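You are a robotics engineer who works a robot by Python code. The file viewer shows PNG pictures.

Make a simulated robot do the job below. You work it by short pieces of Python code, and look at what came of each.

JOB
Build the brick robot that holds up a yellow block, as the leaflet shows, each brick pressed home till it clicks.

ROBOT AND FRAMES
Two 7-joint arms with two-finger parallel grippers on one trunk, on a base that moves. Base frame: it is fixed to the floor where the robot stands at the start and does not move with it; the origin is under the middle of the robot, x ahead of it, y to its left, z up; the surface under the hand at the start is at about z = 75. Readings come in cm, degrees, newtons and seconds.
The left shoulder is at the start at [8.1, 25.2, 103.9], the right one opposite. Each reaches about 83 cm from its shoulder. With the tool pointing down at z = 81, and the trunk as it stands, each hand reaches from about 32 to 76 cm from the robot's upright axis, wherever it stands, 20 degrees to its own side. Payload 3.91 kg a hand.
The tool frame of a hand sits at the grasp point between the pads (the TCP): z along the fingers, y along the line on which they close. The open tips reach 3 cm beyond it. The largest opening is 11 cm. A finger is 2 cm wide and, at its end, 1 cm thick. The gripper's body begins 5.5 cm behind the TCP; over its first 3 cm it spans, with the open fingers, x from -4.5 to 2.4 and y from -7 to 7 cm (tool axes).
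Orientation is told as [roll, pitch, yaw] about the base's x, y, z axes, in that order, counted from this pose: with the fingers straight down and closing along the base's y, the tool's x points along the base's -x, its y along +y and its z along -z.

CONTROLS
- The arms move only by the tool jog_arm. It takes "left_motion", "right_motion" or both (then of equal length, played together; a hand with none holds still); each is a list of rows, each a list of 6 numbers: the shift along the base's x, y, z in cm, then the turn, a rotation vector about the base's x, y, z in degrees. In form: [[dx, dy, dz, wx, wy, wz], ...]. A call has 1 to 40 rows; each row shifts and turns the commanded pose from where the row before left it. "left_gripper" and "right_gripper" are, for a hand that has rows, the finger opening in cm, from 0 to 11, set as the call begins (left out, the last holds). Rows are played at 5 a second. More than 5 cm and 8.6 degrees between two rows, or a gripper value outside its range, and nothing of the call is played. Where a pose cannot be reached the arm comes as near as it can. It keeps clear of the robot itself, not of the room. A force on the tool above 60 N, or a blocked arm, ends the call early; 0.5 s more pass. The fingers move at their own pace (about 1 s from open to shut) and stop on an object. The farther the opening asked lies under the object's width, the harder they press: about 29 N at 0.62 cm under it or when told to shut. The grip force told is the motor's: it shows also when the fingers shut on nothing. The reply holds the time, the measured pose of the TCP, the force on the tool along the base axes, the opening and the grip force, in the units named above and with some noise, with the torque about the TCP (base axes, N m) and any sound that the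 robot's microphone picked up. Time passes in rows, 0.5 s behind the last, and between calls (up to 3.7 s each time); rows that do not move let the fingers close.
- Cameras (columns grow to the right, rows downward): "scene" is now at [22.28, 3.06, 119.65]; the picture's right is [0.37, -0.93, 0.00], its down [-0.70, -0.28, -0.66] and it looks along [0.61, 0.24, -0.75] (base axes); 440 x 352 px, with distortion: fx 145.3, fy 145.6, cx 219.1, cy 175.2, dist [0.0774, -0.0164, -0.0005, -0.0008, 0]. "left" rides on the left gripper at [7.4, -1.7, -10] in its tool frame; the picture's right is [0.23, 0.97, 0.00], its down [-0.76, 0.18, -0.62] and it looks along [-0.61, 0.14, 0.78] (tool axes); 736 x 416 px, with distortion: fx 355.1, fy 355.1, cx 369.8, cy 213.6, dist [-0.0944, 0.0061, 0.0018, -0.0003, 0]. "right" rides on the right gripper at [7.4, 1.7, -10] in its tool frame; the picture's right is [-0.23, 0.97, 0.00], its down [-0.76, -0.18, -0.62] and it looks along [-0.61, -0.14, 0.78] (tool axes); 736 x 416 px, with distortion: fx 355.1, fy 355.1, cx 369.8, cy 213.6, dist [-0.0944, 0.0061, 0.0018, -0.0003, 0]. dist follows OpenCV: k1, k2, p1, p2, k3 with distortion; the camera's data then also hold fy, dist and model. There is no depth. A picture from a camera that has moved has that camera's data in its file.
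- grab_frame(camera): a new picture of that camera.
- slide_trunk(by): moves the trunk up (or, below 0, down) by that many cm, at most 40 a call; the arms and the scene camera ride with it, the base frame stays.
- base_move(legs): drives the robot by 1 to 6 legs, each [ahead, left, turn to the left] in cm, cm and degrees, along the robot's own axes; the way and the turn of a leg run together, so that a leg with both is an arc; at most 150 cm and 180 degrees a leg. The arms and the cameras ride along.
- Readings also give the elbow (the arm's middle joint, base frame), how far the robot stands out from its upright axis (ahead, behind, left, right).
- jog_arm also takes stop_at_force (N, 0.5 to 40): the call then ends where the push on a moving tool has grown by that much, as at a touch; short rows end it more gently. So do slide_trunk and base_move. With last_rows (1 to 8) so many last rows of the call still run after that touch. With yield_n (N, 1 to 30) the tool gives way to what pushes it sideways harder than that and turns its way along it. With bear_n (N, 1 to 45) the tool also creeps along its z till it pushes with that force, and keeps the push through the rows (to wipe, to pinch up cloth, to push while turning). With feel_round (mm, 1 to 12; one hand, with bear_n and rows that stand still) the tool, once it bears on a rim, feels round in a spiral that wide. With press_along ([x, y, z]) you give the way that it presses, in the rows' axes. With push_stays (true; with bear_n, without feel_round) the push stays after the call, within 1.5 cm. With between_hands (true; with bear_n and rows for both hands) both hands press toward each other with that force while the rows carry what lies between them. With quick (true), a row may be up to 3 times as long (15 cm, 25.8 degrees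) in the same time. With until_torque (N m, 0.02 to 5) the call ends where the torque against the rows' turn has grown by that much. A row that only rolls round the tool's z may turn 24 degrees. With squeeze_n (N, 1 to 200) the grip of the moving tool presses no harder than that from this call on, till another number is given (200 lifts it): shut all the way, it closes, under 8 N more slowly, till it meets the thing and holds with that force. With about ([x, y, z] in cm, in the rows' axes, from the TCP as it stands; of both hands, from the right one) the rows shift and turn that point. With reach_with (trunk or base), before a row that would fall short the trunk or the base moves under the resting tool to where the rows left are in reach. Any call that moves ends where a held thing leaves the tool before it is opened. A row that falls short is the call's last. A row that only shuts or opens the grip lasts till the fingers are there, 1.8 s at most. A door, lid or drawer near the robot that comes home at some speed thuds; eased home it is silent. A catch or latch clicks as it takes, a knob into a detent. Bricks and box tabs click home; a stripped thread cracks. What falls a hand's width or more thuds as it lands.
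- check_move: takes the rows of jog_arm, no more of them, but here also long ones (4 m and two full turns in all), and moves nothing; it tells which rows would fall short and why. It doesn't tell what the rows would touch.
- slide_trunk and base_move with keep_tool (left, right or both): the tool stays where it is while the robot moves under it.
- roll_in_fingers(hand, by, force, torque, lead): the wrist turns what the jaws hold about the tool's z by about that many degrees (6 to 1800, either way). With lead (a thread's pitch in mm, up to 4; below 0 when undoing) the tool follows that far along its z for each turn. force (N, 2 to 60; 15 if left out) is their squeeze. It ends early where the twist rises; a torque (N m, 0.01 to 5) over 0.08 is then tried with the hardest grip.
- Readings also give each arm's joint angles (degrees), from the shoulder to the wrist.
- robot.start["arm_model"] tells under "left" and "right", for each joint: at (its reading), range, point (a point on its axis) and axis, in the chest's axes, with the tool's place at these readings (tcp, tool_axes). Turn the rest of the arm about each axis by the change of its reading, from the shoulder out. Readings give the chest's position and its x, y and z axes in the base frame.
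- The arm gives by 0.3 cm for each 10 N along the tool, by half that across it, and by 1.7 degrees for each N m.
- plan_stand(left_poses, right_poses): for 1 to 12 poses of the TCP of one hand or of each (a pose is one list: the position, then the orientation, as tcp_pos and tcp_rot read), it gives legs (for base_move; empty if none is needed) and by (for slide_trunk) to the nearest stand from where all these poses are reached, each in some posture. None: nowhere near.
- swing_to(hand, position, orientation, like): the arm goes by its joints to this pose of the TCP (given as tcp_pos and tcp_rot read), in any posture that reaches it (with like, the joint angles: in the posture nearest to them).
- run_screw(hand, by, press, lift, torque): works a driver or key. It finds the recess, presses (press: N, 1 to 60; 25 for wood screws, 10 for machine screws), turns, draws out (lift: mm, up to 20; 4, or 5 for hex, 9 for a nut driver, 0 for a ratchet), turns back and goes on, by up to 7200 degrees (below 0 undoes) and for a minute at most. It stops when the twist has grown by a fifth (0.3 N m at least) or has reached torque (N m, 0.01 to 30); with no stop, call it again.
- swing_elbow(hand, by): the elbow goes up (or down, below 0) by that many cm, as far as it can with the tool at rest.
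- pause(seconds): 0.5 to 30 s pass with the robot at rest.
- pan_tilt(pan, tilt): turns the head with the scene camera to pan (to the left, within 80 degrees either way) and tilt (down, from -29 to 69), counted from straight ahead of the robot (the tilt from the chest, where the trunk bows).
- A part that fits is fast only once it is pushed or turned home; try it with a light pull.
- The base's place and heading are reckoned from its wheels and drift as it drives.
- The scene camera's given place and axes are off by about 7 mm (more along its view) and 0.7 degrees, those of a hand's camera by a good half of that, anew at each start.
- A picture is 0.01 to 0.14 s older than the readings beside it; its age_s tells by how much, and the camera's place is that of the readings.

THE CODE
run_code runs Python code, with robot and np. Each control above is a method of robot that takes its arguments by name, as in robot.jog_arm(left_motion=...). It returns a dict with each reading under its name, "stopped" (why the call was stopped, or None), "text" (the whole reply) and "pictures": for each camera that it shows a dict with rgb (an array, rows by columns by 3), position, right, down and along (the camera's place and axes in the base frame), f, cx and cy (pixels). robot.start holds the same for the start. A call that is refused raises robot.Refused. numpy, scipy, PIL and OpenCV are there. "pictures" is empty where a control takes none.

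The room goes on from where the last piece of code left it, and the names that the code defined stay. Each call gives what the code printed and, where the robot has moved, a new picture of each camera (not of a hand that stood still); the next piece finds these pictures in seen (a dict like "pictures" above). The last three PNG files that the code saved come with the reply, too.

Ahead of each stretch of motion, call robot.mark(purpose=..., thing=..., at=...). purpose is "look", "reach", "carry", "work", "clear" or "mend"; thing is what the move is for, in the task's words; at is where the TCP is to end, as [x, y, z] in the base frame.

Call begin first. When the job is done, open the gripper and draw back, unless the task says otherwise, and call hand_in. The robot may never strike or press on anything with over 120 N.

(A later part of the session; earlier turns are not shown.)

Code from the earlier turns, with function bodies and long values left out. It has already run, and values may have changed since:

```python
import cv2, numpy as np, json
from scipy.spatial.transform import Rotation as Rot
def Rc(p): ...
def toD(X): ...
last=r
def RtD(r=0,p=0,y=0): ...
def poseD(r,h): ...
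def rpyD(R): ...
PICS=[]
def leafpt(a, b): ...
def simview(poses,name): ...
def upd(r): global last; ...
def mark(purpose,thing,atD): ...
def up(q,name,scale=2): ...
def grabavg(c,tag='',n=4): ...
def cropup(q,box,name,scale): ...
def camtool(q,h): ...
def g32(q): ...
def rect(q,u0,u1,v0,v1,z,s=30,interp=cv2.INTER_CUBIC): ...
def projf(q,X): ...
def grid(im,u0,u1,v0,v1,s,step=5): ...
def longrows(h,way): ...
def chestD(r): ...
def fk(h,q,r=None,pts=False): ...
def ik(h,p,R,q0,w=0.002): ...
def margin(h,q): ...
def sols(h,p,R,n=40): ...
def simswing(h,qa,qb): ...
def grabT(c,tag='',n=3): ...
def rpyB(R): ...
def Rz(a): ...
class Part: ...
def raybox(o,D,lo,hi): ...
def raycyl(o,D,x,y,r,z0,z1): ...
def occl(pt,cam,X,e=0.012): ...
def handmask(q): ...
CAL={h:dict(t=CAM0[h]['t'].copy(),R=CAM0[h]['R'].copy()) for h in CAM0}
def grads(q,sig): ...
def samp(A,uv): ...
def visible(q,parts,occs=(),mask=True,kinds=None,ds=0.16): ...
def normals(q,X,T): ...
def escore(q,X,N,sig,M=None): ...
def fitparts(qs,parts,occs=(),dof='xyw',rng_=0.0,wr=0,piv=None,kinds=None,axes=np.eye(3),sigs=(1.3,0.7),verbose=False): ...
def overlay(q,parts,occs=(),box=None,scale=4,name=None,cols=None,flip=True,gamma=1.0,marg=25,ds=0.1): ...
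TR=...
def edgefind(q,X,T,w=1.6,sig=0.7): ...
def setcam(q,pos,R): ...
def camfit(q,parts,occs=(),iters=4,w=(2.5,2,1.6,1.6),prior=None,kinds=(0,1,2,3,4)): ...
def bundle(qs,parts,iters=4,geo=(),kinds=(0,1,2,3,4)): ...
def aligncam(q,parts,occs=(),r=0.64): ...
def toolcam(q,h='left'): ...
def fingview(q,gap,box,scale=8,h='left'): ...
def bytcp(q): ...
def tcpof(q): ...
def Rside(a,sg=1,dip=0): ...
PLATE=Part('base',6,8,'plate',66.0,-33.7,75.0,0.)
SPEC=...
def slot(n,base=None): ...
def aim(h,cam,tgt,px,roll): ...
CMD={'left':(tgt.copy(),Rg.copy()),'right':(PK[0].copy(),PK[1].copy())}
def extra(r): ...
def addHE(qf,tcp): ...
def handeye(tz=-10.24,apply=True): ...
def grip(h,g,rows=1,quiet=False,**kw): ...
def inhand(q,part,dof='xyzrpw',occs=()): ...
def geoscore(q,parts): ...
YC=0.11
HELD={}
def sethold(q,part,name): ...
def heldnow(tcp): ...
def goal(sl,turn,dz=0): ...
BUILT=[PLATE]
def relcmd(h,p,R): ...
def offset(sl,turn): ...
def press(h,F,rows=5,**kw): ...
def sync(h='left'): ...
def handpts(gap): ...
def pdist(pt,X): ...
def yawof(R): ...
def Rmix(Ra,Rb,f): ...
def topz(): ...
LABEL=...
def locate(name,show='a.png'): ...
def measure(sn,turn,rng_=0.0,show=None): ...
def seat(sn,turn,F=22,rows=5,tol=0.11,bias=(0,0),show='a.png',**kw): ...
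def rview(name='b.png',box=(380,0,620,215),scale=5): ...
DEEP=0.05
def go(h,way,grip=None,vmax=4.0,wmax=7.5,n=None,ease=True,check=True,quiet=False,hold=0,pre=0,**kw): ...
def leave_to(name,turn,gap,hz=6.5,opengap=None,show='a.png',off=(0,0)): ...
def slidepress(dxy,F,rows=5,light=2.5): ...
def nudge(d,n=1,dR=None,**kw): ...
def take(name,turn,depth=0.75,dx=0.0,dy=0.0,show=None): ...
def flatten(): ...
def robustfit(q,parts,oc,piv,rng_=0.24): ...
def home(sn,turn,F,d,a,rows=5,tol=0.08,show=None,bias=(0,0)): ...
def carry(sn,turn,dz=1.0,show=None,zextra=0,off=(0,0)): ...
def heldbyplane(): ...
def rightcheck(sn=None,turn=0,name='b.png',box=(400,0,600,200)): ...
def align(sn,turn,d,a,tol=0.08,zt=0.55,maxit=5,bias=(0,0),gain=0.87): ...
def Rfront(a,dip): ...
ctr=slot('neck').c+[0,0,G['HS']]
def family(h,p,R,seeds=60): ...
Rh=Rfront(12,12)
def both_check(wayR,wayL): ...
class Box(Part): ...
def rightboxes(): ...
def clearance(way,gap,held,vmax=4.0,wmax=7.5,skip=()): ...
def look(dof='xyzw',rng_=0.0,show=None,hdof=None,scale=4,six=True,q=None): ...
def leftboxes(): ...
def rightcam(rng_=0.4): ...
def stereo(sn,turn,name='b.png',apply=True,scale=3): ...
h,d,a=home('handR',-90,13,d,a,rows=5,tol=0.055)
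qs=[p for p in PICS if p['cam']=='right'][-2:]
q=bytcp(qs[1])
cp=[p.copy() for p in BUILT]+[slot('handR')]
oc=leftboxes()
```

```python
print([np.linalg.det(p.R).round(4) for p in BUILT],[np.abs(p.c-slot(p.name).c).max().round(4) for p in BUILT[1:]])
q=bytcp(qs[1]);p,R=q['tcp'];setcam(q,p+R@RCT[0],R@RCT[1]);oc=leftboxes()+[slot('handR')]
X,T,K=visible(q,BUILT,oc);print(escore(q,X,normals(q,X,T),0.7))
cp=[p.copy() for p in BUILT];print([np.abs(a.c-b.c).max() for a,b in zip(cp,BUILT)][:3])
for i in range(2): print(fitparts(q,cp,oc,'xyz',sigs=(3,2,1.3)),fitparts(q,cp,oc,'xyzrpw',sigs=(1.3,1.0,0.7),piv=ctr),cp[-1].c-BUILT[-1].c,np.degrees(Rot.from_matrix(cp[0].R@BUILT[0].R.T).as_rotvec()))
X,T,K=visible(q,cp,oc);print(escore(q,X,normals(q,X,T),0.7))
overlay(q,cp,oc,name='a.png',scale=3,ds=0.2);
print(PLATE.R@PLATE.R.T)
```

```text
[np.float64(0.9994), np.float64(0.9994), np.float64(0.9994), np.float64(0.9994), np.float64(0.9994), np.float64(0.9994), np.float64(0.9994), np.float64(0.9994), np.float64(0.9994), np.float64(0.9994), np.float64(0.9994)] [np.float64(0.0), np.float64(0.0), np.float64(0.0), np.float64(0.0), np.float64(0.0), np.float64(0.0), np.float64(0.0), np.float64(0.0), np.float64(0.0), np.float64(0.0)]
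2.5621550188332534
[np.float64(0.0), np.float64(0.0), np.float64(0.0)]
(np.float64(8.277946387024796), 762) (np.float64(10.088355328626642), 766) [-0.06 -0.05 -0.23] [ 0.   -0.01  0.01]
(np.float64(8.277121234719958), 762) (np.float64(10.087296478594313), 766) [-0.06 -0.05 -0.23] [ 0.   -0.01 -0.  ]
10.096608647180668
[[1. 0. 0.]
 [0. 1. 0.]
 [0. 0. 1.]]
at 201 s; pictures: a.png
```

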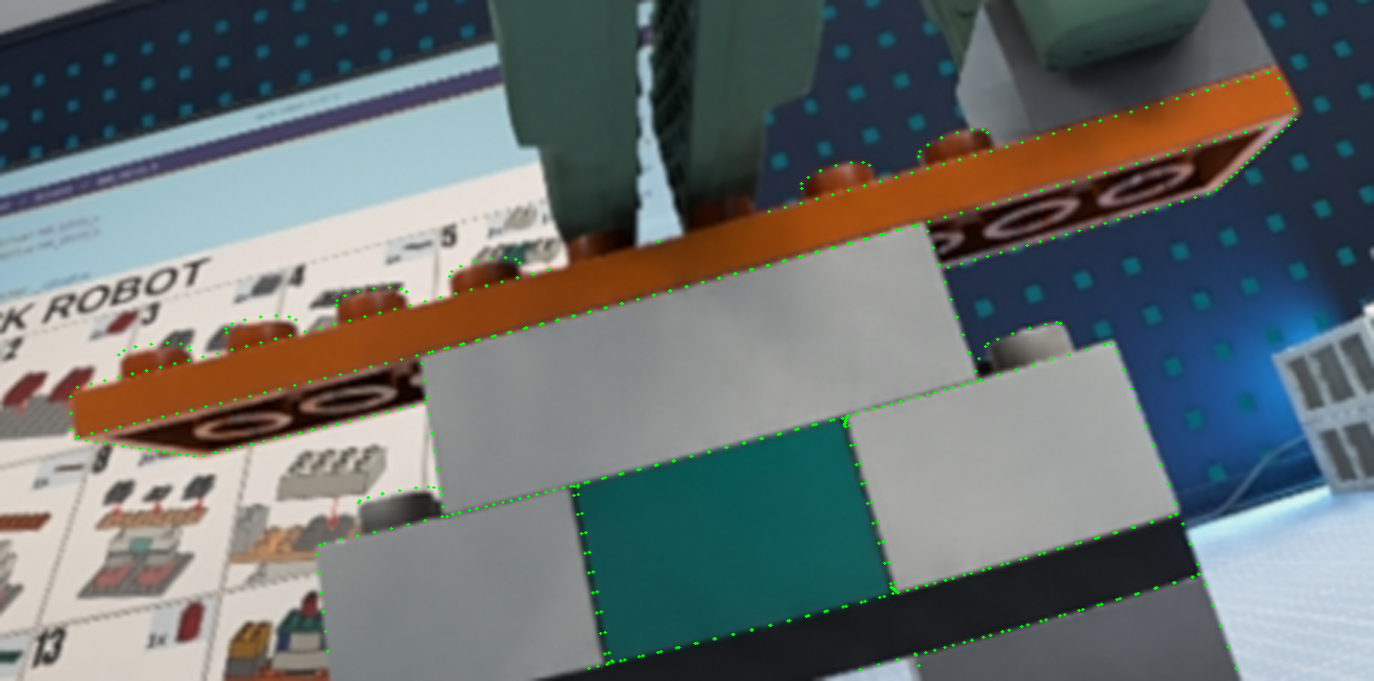

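```python
def ortho(R):
    U,_,Vt=np.linalg.svd(R);return U@Vt
def rebuild():
    PLATE.R=ortho(PLATE.R)
    for p in BUILT[1:]:
        s=slot(p.name);p.c=s.c;p.R=s.R
    for p in TR.values(): p.R=Rz(p.yaw)
def flatten():
    rebuild();piv=BUILT[-1].c.copy();Rm=ortho(Rz(PLATE.yaw)@PLATE.R.T)
    PLATE.c=Rm@(PLATE.c-piv)+piv;PLATE.R=Rz(PLATE.yaw);rebuild()
print([round(np.linalg.det(p.R),6) for p in TR.values()],np.linalg.det(CAL['left']['R']))
del RCT
BUILT.append(slot('handR'));flatten()
def leave_to(name,turn,gap,hz=6.5,opengap=None,show='a.png',off=(0,0),zextra=0):
    flatten();sync();p0,Ra=CMD['left'];pt=TR[name];Rb=RtD(0,0,pt.yaw+turn)
    w=last['left_finger_gap'] if last['left_grip_force']>3 else None
    hv=pt.c+[0,0,hz-(1.28 if pt.kind=='plate' else 0)]-Rb@[off[0],YC+off[1],0]
    deep=DEEP*HELD.get('F',0);label=HELD.get('label','brick')
    zs=max(topz()+3+1.8+zextra,p0[2]+2.8)
    d=hv-p0;d[2]=0;L=np.linalg.norm(d);d/=L;far=max(10,PLATE.c[1]+10-p0[1])
    way=[(np.r_[p0[:2],p0[2]+2.6],Ra)]
    if zs>p0[2]+3.8: way.append((np.r_[p0[:2],zs-0.6],Ra))
    rest=[(np.r_[(p0+d*min(far,L*.45))[:2],max(zs+0.4,83.8)],Rmix(Ra,Rb,0.15)),(np.r_[(hv-d*4.5)[:2],max(hv[2]+2.4,84)],Rmix(Ra,Rb,0.92)),(hv,Rb)]
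    og=opengap or (gap if (w is None or w+1.0<=gap<=w+3.0) else w+1.2)
    if w is not None: assert og>=w+0.7
    if og==gap:
        c=clearance(way+rest,gap,False);print('clear',c.round(1));assert c.min()>0.25,'path too near'
        HELD.clear()
        if w is not None:
            mark('clear',label,way[0][0]);grip('left',gap,quiet=True);assert last['left_grip_force']<2
        mark('reach',LABEL[name],hv-[0,0,2.7])
        CMD['left']=(p0-[0,0,deep],Ra);go('left',way+rest,grip=gap)
    else:
        c=clearance(way,og,False,vmax=1.5);print('clear',c.round(1));assert c.min()>0.2,'path too near'
        HELD.clear();mark('clear',label,way[-1][0]);CMD['left']=(p0-[0,0,deep],Ra)
        go('left',way,grip=og,vmax=2.0,pre=2 if w is not None else 0);assert last['left_grip_force']<2
        sync();c=clearance(rest,gap,False);print('clear',c.round(1));assert c.min()>0.25,'path too near'
        mark('reach',LABEL[name],hv-[0,0,2.7]);go('left',rest,grip=gap)
    s=locate(name,show);rebuild();return s
def graspclear(name,turn,gap,depth=0.75,dx=0,dy=0):
    pt=TR[name];Rg=RtD(0,0,pt.yaw+turn);tg=pt.c+[0,0,3+depth]-Rg@[dx,YC+dy,0]
    L=[(x,YC+sg*(gap/2+0.08+y),z) for sg in(1,-1) for x in np.linspace(-1,1,9) for y in(0,.33,.66,1) for z in(3,2)]
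    X=np.array(L)@Rg.T+tg;return {n:round(pdist(o,X),2) for n,o in TR.items() if pdist(o,X)<1.2}
print(graspclear('greyB',0,4.1),graspclear('greyB',0,4.1,dx=-0.4))
leave_to('greyB',0,4.1,zextra=1.2);
```

```text
[np.float64(1.0), np.float64(1.0), np.float64(1.0), np.float64(1.0), np.float64(1.0), np.float64(1.0), np.float64(1.0), np.float64(1.0), np.float64(1.0), np.float64(1.0)] 0.9999999999999992
{'greyB': np.float64(0.55), 'whiteB': np.float64(1.05)} {'greyB': np.float64(0.55), 'whiteB': np.float64(0.72)}
clear [ 0.5  1.3  1.8  1.6  1.9  2.4  5.3  5.8  7.4  9.5 10.9  9.2  8.   6.9  5.8  4.9  3.4  2.2  1.3]
t=206.9 left at [68.12  9.73 81.78] rpy [-0.4 -0.2  2.4] err [-0.03  0.01  0.03] F(D)[-0.63  0.58  0.2 ] gap 4.16 grip 0.0 elbow z 102.07
  tray shift [-0.14  0.01  0.16] score 7.5; greyB own shift [ 0.01 -0.    0.  ] 0.3 score 5.9 n 298 -> [68.01  9.84 75.41] 2.8
at 207 s; pictures: scene, left, a.png
```

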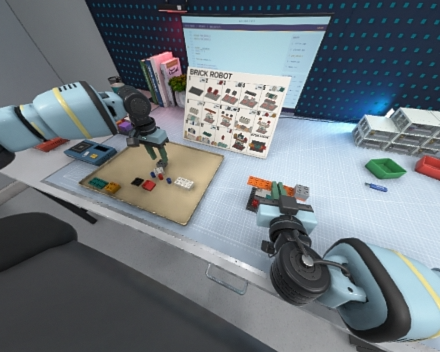

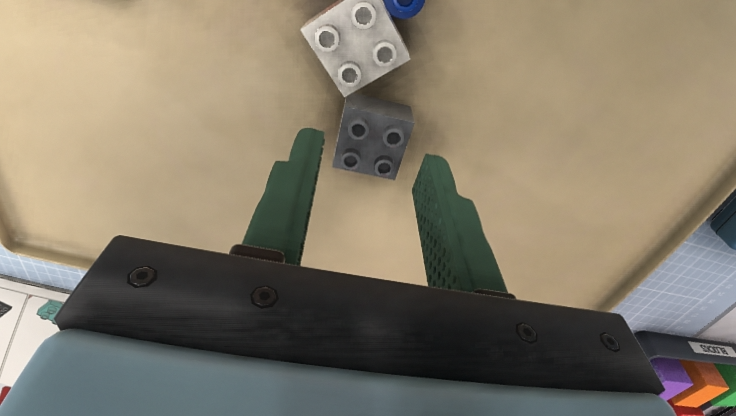

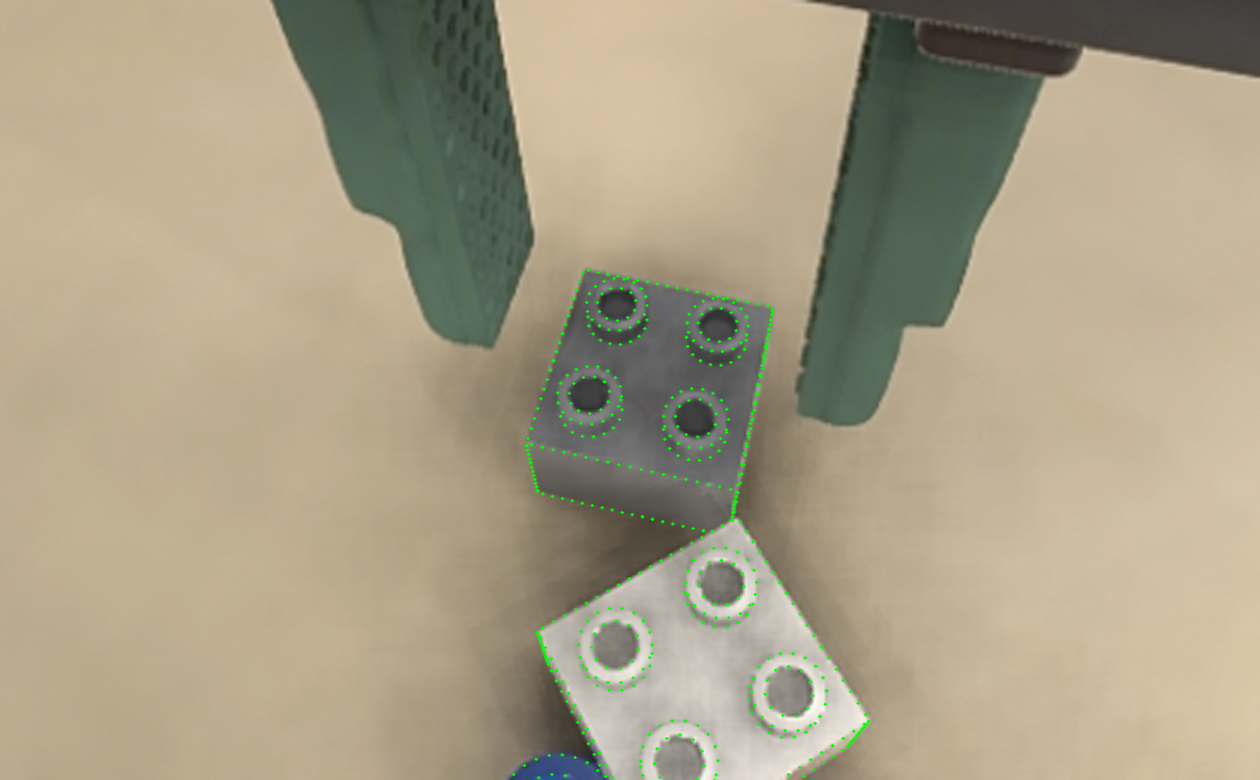

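```python
take('greyB',0);op=heldbyplane();HELD['o']=(op+HELD['o'])/2
d,a=carry('handL',-90,dz=1.0,zextra=-1.0,show='a.png')
def rightcam(rng_=0.4):
    q=bytcp(grabT('right','side'));hb=heldnow(poseD(last,'left')) if HELD else None;oc=([hb] if hb else [])+leftboxes()
    if 'RCT' in globals(): p,R=q['tcp'];setcam(q,p+R@RCT[0],R@RCT[1])
    rebuild();a0=BUILT[0].copy();piv=BUILT[-1].c.copy();best=None
    for dz in(0,0.25,-0.25,0.5):
        cq=[p.copy() for p in BUILT]
        for p in cq: p.c=p.c+[0,0,dz]
        fitparts(q,cq,oc,'xyz',sigs=(3.0,2.0,1.3),piv=piv);s=fitparts(q,cq,oc,'xyzrpw',sigs=(1.0,0.7),piv=piv)
        if best is None or s[0]>best[0][0]: best=(s,cq)
    s,cp=best;Rm=ortho(cp[0].R@a0.R.T);t=cp[0].c-Rm@a0.c;setcam(q,Rm.T@(q['position']-t),Rm.T@Rc(q))
    p,R=q['tcp'];globals()['RCT']=(R.T@(q['position']-p),R.T@Rc(q))
    print('  right cam: mount',RCT[0],'score',round(s[0],1),s[1]);return q
d,a=stereo('handL',-90)
```

```text
t=208.4 left at [68.17  9.55 79.1 ] rpy [ 0.1 -0.1  2.8] err [ 0.15 -0.18 -0.06] F(D)[ 0.07  0.19 -0.1 ] gap 4.16 grip 0.1 elbow z 101.05
t=208.9 left grip-> gap 3.06 force 28.9 at [68.2   9.59 79.13] rpy [ 0.1 -0.1  2.8] F(D)[0.34 0.3  0.4 ] stop=None
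  held greyB o [0.07 0.09 3.67] dz fit 0.05 rel [-0.5  0.1  0.1] score 5.6
floor z 75.368 75.418 own 75.461 (np.float64(8.959207922257725), 328) o by plane [0.04 0.11 3.71] now [0.07 0.09 3.67]
clear [ 0.5  0.7  2.4  4.1  6.   6.6  7.3  8.1  8.8  9.3  9.7 10.  10.5  7.1  4.1  2.4  2.1  0.6]
t=213.0 left at [ 66.25 -28.06  89.15] rpy [  0.3  -0.1 -90.4] err [-0.09  0.1  -0.06] F(D)[-0.8   0.43  0.4 ] gap 3.06 grip 28.5 elbow z 105.09
  model [ 66.43 -34.48  74.88] top moved [ 0.01  0.04 -0.03] rpy [-0.04  0.05 -0.3 ] 6-4 [-0.    0.    0.01] score 8.6 994 | right F [ 0.57 -0.99 12.7 ]
  brick - slot: [-0.1   0.06  0.98] turn [ 0.04 -0.25  0.16]
  right cam: mount [ 7.81  1.92 -9.97] score 10.1 878
  stereo: along the left view by -0.022 -> shift [-0.    0.01  0.02] score 7.7 115 rest [ 0.   -0.02  0.  ]
  brick - slot: [-0.1   0.07  1.  ] turn [ 0.04 -0.25  0.16]
at 213 s; pictures: scene, left, a.png, b.png
```

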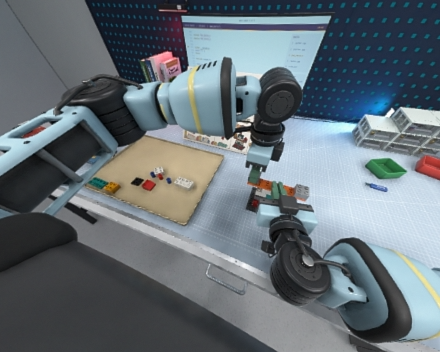

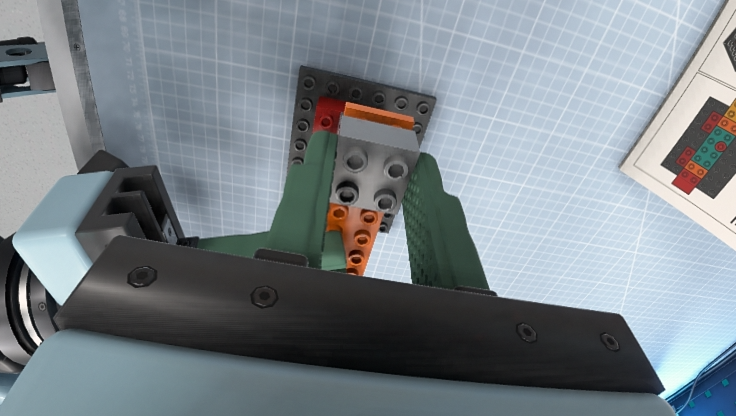

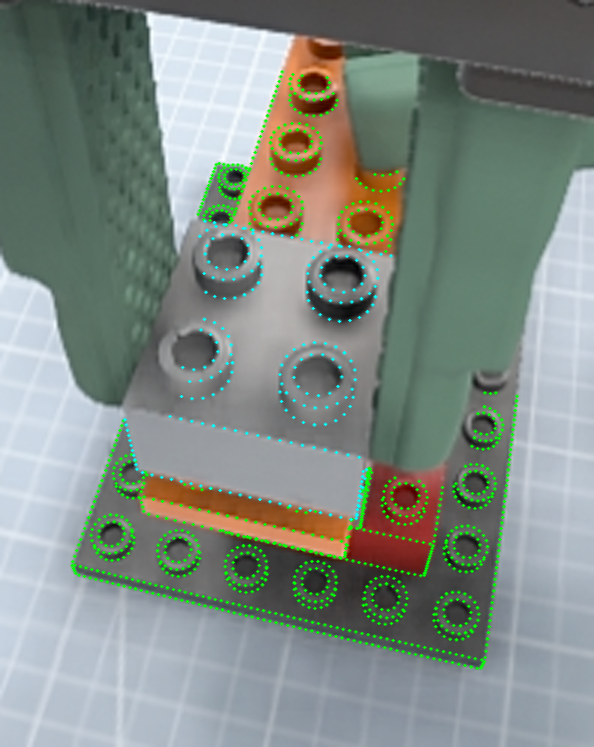

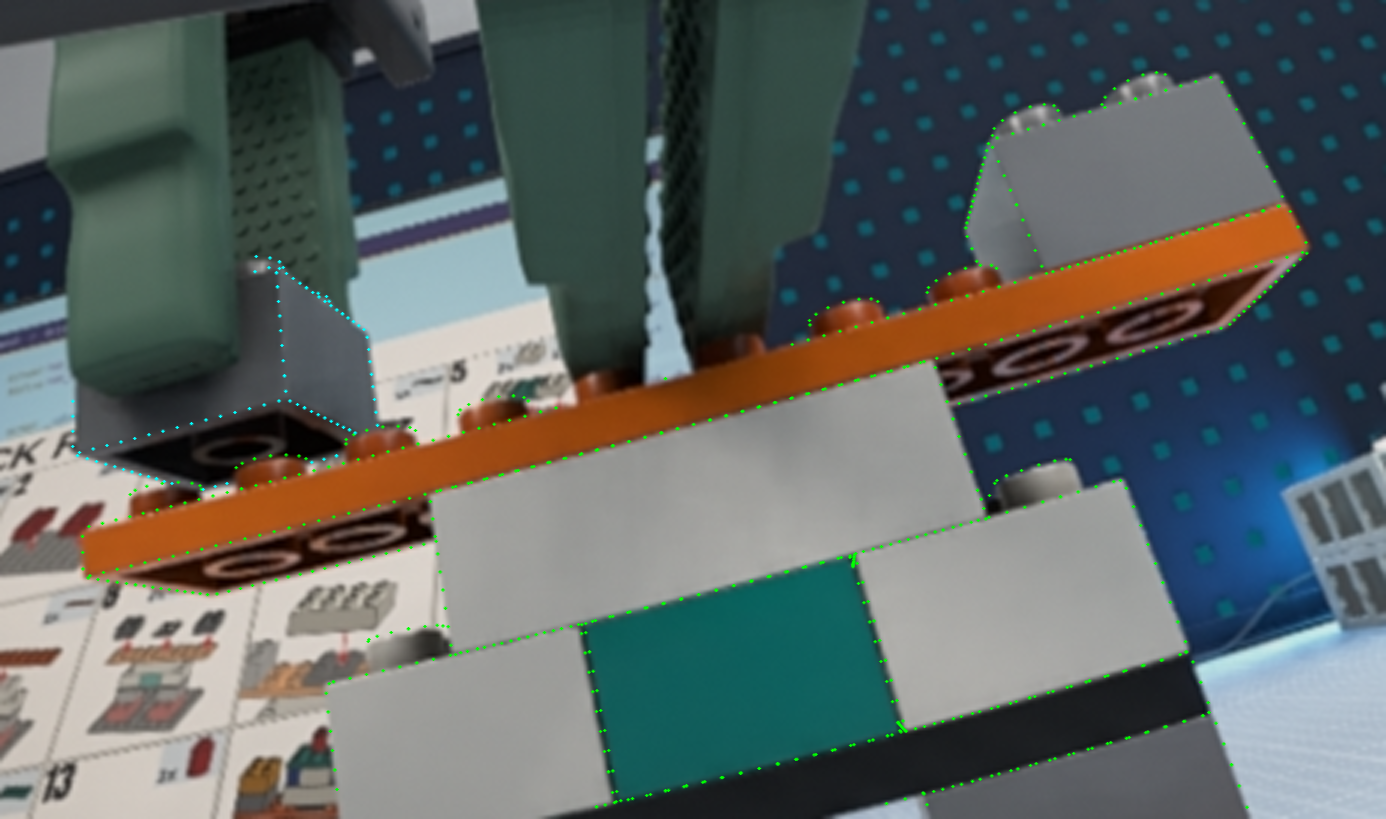

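```python
h,d,a=home('handL',-90,13,d,a,rows=5,tol=0.055)
stereo('handL',-90,apply=False);
```

```text
model [ 66.52 -34.6   74.93] top moved [ 0.08 -0.12  0.05] rpy [-0.04  0.02 -0.31] 6-4 [-0.    0.    0.01] score 8.5 988 | right F [-0.86 -0.52 12.7 ]
  brick - slot: [-0.01  0.    0.52] turn [ 0.04 -0.22  0.2 ]
   asked [ 0.09 -0.06 -0.45] [0. 0. 0.] got [ 0.09 -0.06 -0.48]
t=215.2 press 13: moved [-0.14  0.18 -0.54] at [ 66.28 -28.06  88.18] rpy [  0.5  -0.1 -90.3] F(D)[ 0.06  1.49 14.1 ] mean [0.0, 1.23, 8.77] T(D)[ 0.06  0.02 -0.01] gap 3.06 stop=None
  >> heard: click
  model [ 66.38 -34.45  74.88] top moved [-0.13  0.14 -0.05] rpy [-0.02  0.02 -0.27] 6-4 [0. 0. 0.] score 8.2 940 | right F [ 0.8  -0.97 12.5 ]
  brick - slot: [-0.    0.04  0.03] turn [ 0.01 -0.42  0.23]
  right cam: mount [  7.81   1.91 -10.02] score 10.3 856
  stereo: along the left view by 0.082 -> shift [ 0.01 -0.04 -0.07] score 6.3 70 rest [0.   0.02 0.  ]
  brick - slot: [-0.    0.04  0.03] turn [ 0.01 -0.42  0.23]
at 215 s; pictures: scene, left, b.png
```

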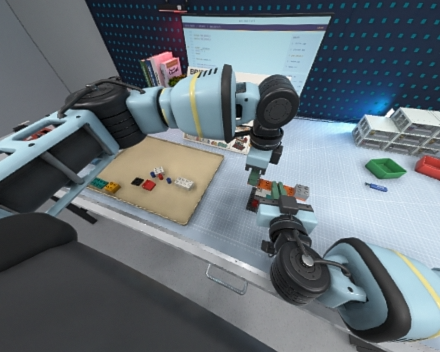

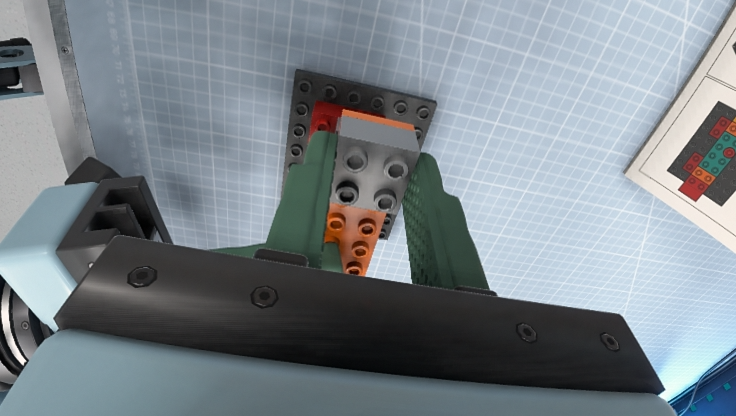

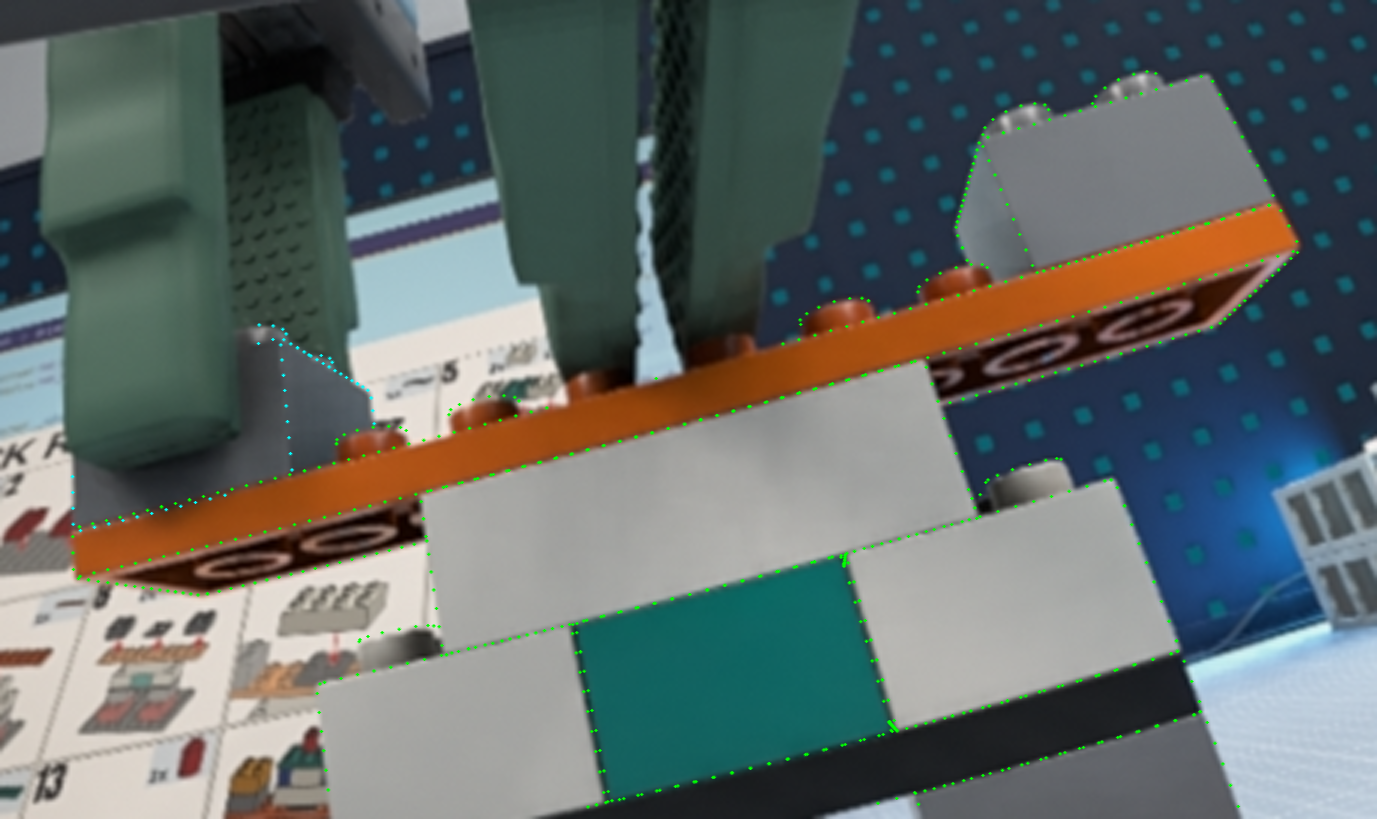

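```python
BUILT.append(slot('handL'));flatten()
leave_to('dark',-90,4.2,zextra=-0.8)
sync('right');p0=CMD['right'][0];RS=np.array([57.8,-36.6,88.6])
mark('clear','orange 2x10 plate',RS)
go('right',[(p0+[-0.2,0,1.5],Rh),(RS,Rh)],vmax=1.8)
print(toD(last['right_elbow']),last['right_joint angles'])
qR=grabT('right');up(qR,'b.png')
```

```text
clear [0.6 1.  1.3 2.6 6.3 9.8 9.8 8.8 7.7 6.4 5.2 3.9 2.7 1.6 1.3]
t=220.4 left at [57.03 12.93 80.67] rpy [ -0.5   0.1 -89. ] err [-0.08  0.03  0.04] F(D)[-0.5   0.09 -0.2 ] gap 4.27 grip 0.1 elbow z 102.49
  tray shift [ 0.1  -0.11 -0.07] score 9.3; dark own shift [0.01 0.   0.  ] 0.0 score 9.3 n 281 -> [57.33 12.79 75.34] 1.2
t=221.7 right at [ 57.63 -36.68  87.89] rpy [ -1.  -76.9  12.6] err [-0.17 -0.08 -0.71] F(D)[-0.19  0.07  0.7 ] gap 0.52 grip 0.2 elbow z 89.39
[[ 50.05 -69.47  89.39]] [95.8, 25.9, -96.0, 140.6, -18.2, -103.9, 84.8]
at 222 s; pictures: scene, right, left, a.png, b.png
```

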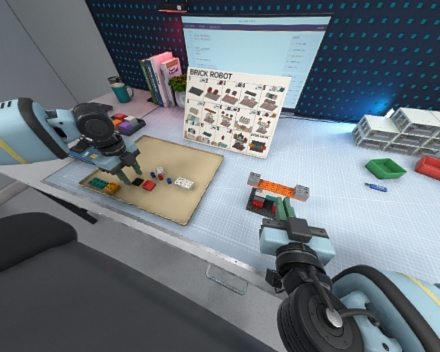

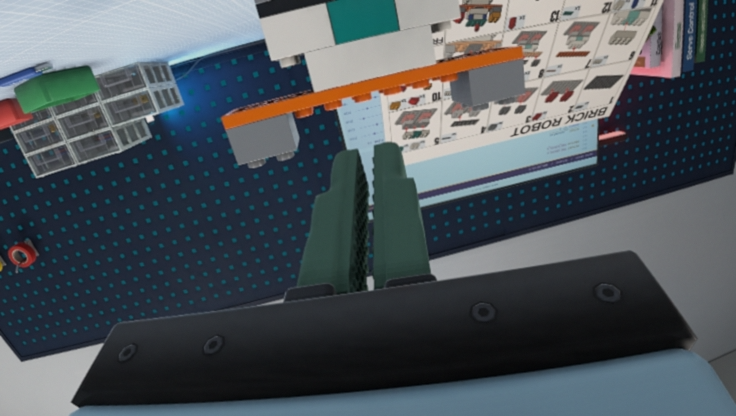

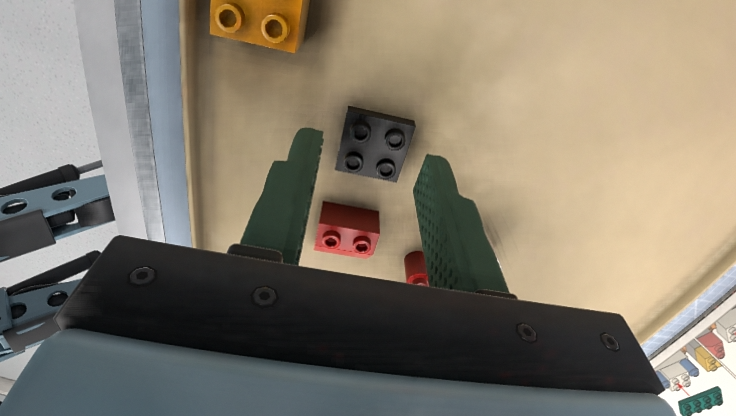

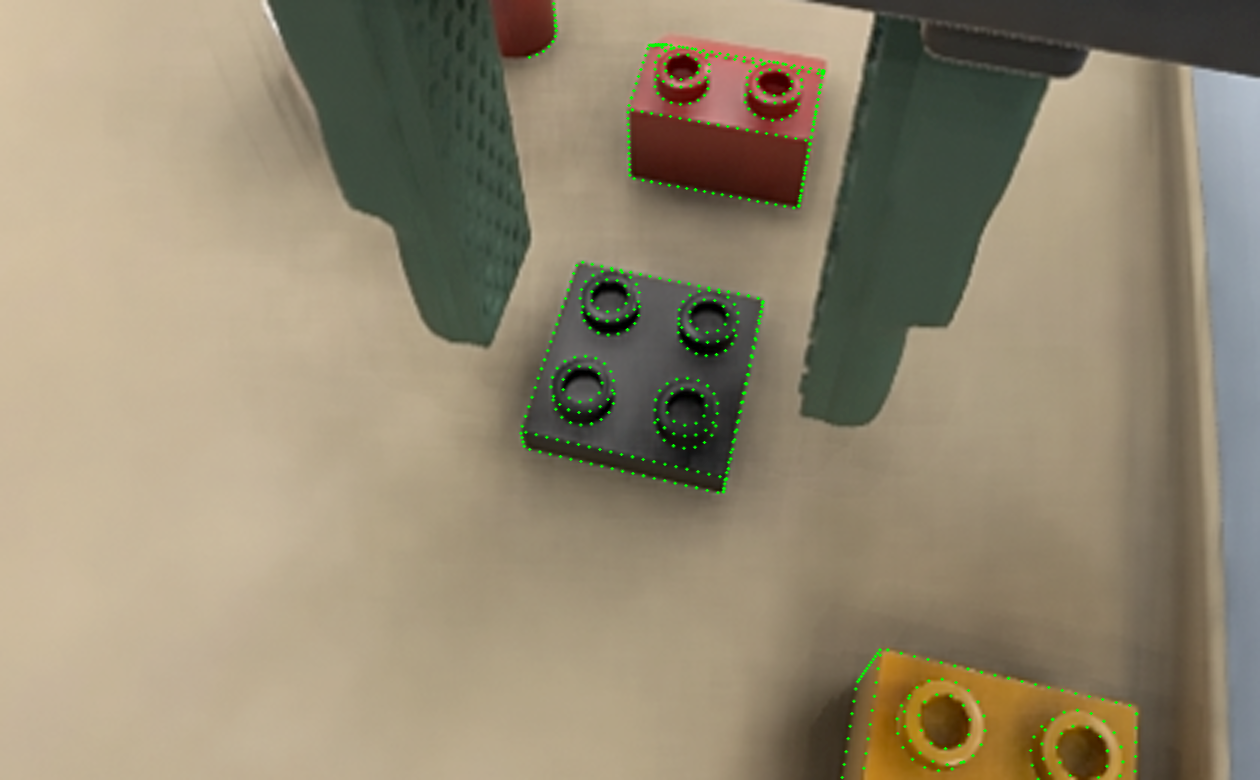

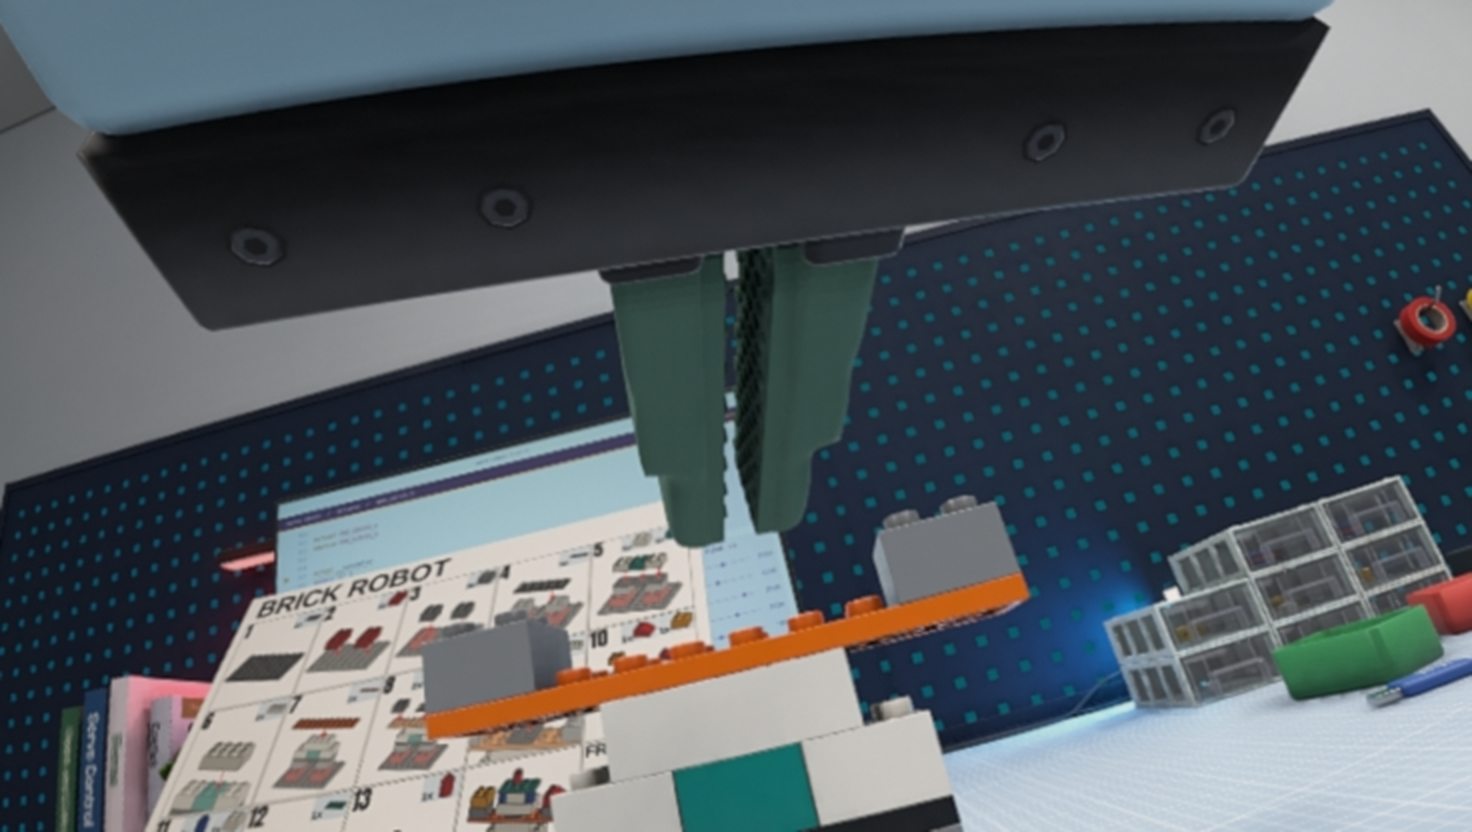

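```python
import inspect
print(SPEC)
for n,p in TR.items(): print(n,p.c.round(2),round(p.yaw,1),p.kind,p.h)
print(poseD(last,'left'),poseD(last,'right'))
```

```text
{'footL': (3, 2, 'brick', -0.5, 2, 0), 'footR': (3, 2, 'brick', -0.5, -2, 0), 'legL': (2, 2, 'brick', 0, 2, 1.92), 'legR': (2, 2, 'brick', 0, -2, 1.92), 'hip': (2, 6, 'plate', 0, 0, 3.84), 'bodyL': (2, 2, 'brick', 0, 2, 4.4799999999999995), 'bodyM': (2, 2, 'brick', 0, 0, 4.4799999999999995), 'bodyR': (2, 2, 'brick', 0, -2, 4.4799999999999995), 'chest': (2, 4, 'brick', 0, 0, 6.3999999999999995), 'arms': (2, 10, 'plate', 0, 0, 8.32), 'handL': (2, 2, 'brick', 0, 4, 8.959999999999999), 'handR': (2, 2, 'brick', 0, -4, 8.959999999999999), 'neck': (2, 2, 'plate', 0, 0, 8.959999999999999), 'jaw': (2, 4, 'brick', 0, 0, 9.6), 'block': (2, 2, 'brick', 0, 4, 10.879999999999999), 'claw': (2, 2, 'slope', 0, -4, 10.879999999999999), 'eyeL': (1, 1, 'round', -0.5, 1.5, 11.52), 'eyeR': (1, 1, 'round', -0.5, -1.5, 11.52), 'face': (2, 2, 'brick', 0, 0, 11.52), 'cap': (2, 4, 'plate', 0, 0, 13.44), 'antenna': (1, 1, 'round', 0.5, 0.5, 14.08)}
whiteB [64.    7.92 75.34] 46.0 brick 1.92
blueA [61.86  9.17 75.34] 0.2 round 1.92
redR [61.96  5.75 75.34] 0.2 round 1.92
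blueB [61.57  1.74 75.34] 0.2 round 1.92
white4A [62.43 -4.31 75.34] -3.1 brick 1.92
dark [57.33 12.79 75.34] 1.2 plate 0.64
slope [57.19  7.23 75.34] 1.7 slope 1.92
tealP [51.82 25.35 75.34] -2.4 plate 0.64
yellow [51.75 18.13 75.34] 0.1 brick 1.92
(array([57.06, 12.91, 80.63]), array([[-0.02,  1.  , -0.01],
       [ 1.  ,  0.02,  0.  ],
       [ 0.  , -0.01, -1.  ]])) (array([ 57.63, -36.68,  87.89]), array([[-0.22, -0.2 ,  0.95],
       [-0.05,  0.98,  0.2 ],
       [-0.97, -0.  , -0.23]]))
at 222 s; pictures: none, as the robot has not moved
```

```python
s=locate('dark','a.png')
qR=rightcam(); up(qR,'b.png')
```

```text
tray shift [ 0.   -0.01 -0.  ] score 9.3; dark own shift [ 0. -0.  0.] 0.2 score 9.1 n 282 -> [57.33 12.79 75.34] 1.4
  right cam: mount [ 7.86  1.76 -9.72] score 9.8 1087
at 222 s; pictures: a.png, b.png
```

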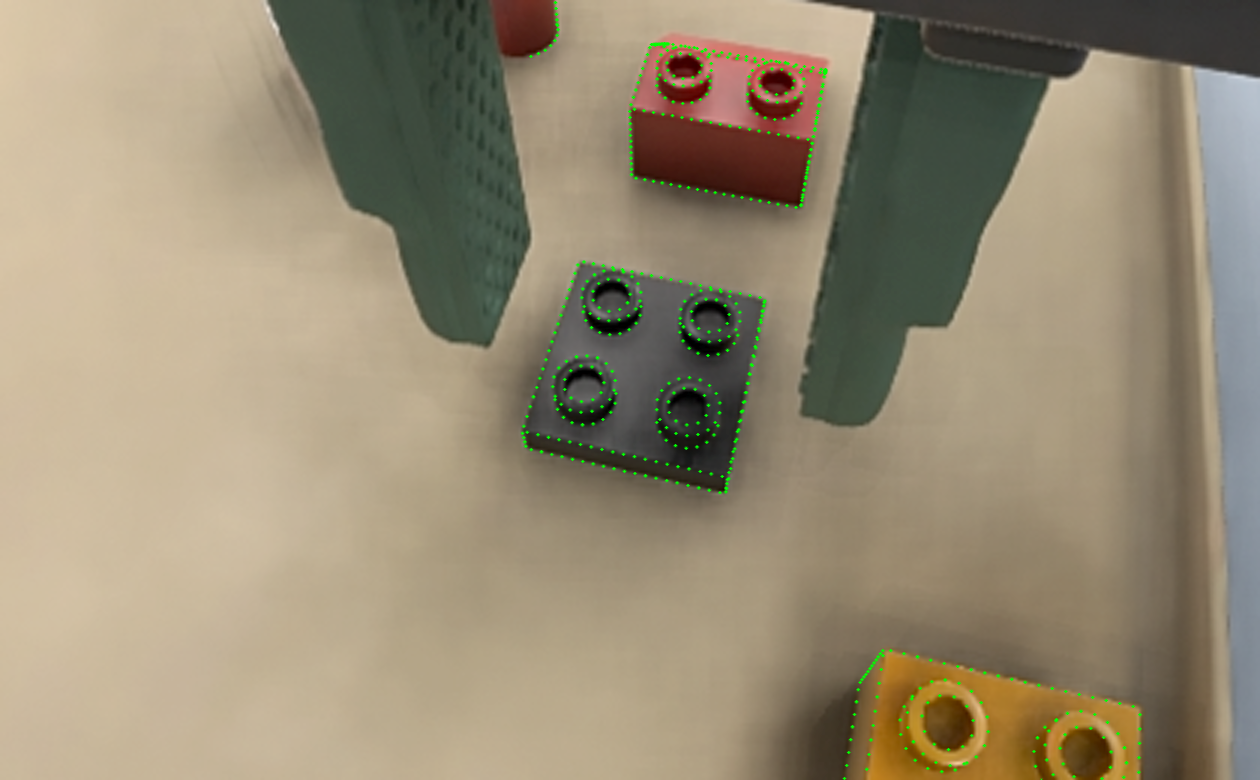

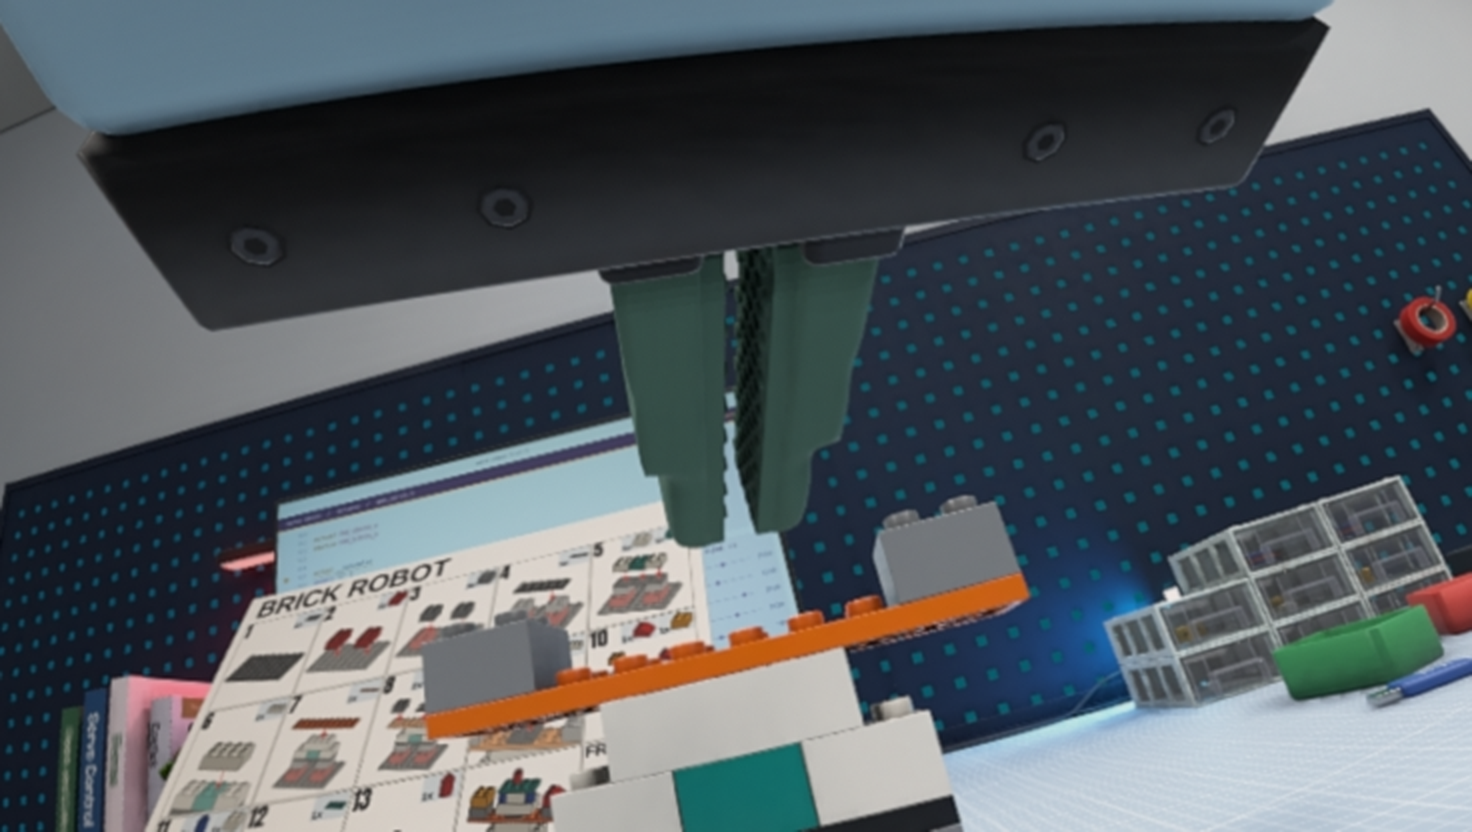

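```python
print(graspclear('dark',-90,4.27,0.14))
take('dark',-90,depth=0.14,show='a.png')
op=heldbyplane()
```

```text
{'dark': np.float64(0.64)}
t=223.7 left at [57.15 12.74 78.46] rpy [ -0.5   0.1 -88.9] err [-0.07 -0.05 -0.02] F(D)[ 0.26 -0.43  1.3 ] gap 4.27 grip 0.1 elbow z 102.59
t=224.3 left grip-> gap 3.08 force 28.7 at [57.19 12.75 78.43] rpy [ -0.5   0.1 -88.9] F(D)[ 0.35  0.07 -0.1 ] stop=None
  held dark o [-0.01  0.13  3.26] dz fit -0.17 rel [-90.18  -0.1   -0.5 ] score 8.3
floor z 75.271 75.239 own 75.172 (np.float64(8.019424967510037), 238) o by plane [0.03 0.11 3.19] now [-0.01  0.13  3.26]
at 224 s; pictures: scene, left, a.png
```

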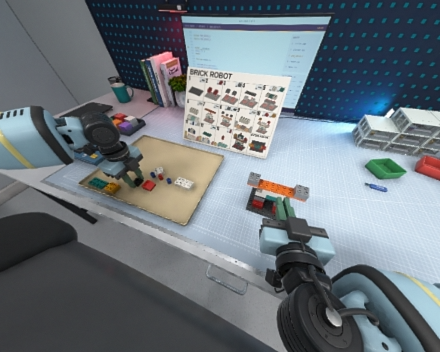

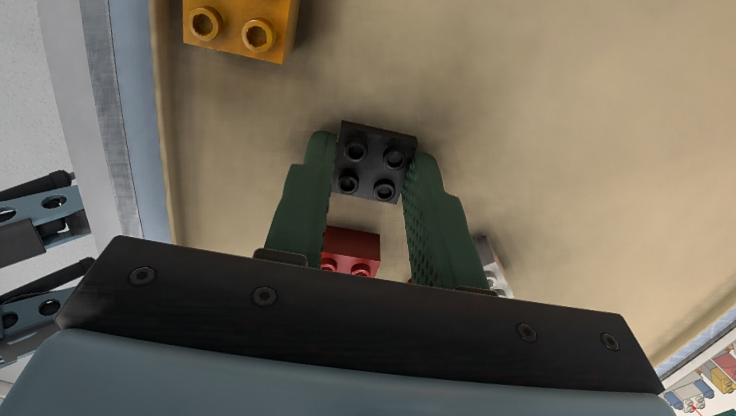

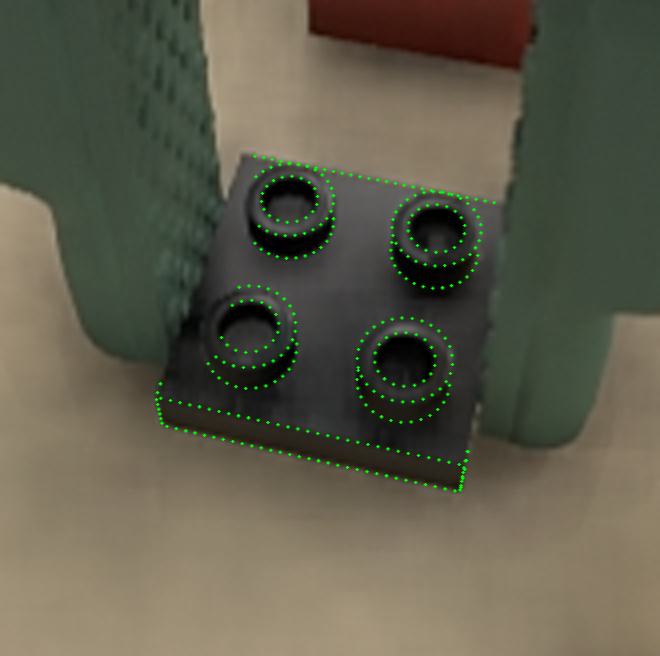

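```python
HELD['o']=(op*2+HELD['o'])/3
d,a=carry('neck',0,dz=1.0,show='a.png')
d,a=stereo('neck',0)
```

```text
clear [ 2.4  2.3  2.8  4.5  6.1  7.2  8.3  9.3 10.1 10.2  6.4  3.   1.6  1.5  1.4  1.7  0.6]
t=228.2 left at [ 66.27 -34.48  88.58] rpy [ -0.4   0.1 -90.2] err [-0.02 -0.   -0.11] F(D)[ 0.31 -0.56  0.  ] gap 3.08 grip 29.3 elbow z 103.84
  model [ 66.42 -34.47  74.93] top moved [-0.05 -0.03  0.05] rpy [ 0.03 -0.25  0.05] 6-4 [-0.03  0.    0.02] score 10.5 1636 | right F [-0.59  0.67  0.5 ]
  brick - slot: [-0.01  0.03  0.84] turn [-0.03  0.15 -0.14]
  right cam: mount [ 7.88  1.67 -9.71] score 10.3 1068
  stereo: along the left view by -0.145 -> shift [-0.02  0.07  0.12] score 9.1 102 rest [ 0.   -0.05  0.  ]
  brick - slot: [-0.02  0.1   0.96] turn [-0.03  0.15 -0.14]
at 228 s; pictures: scene, left, a.png, b.png
```

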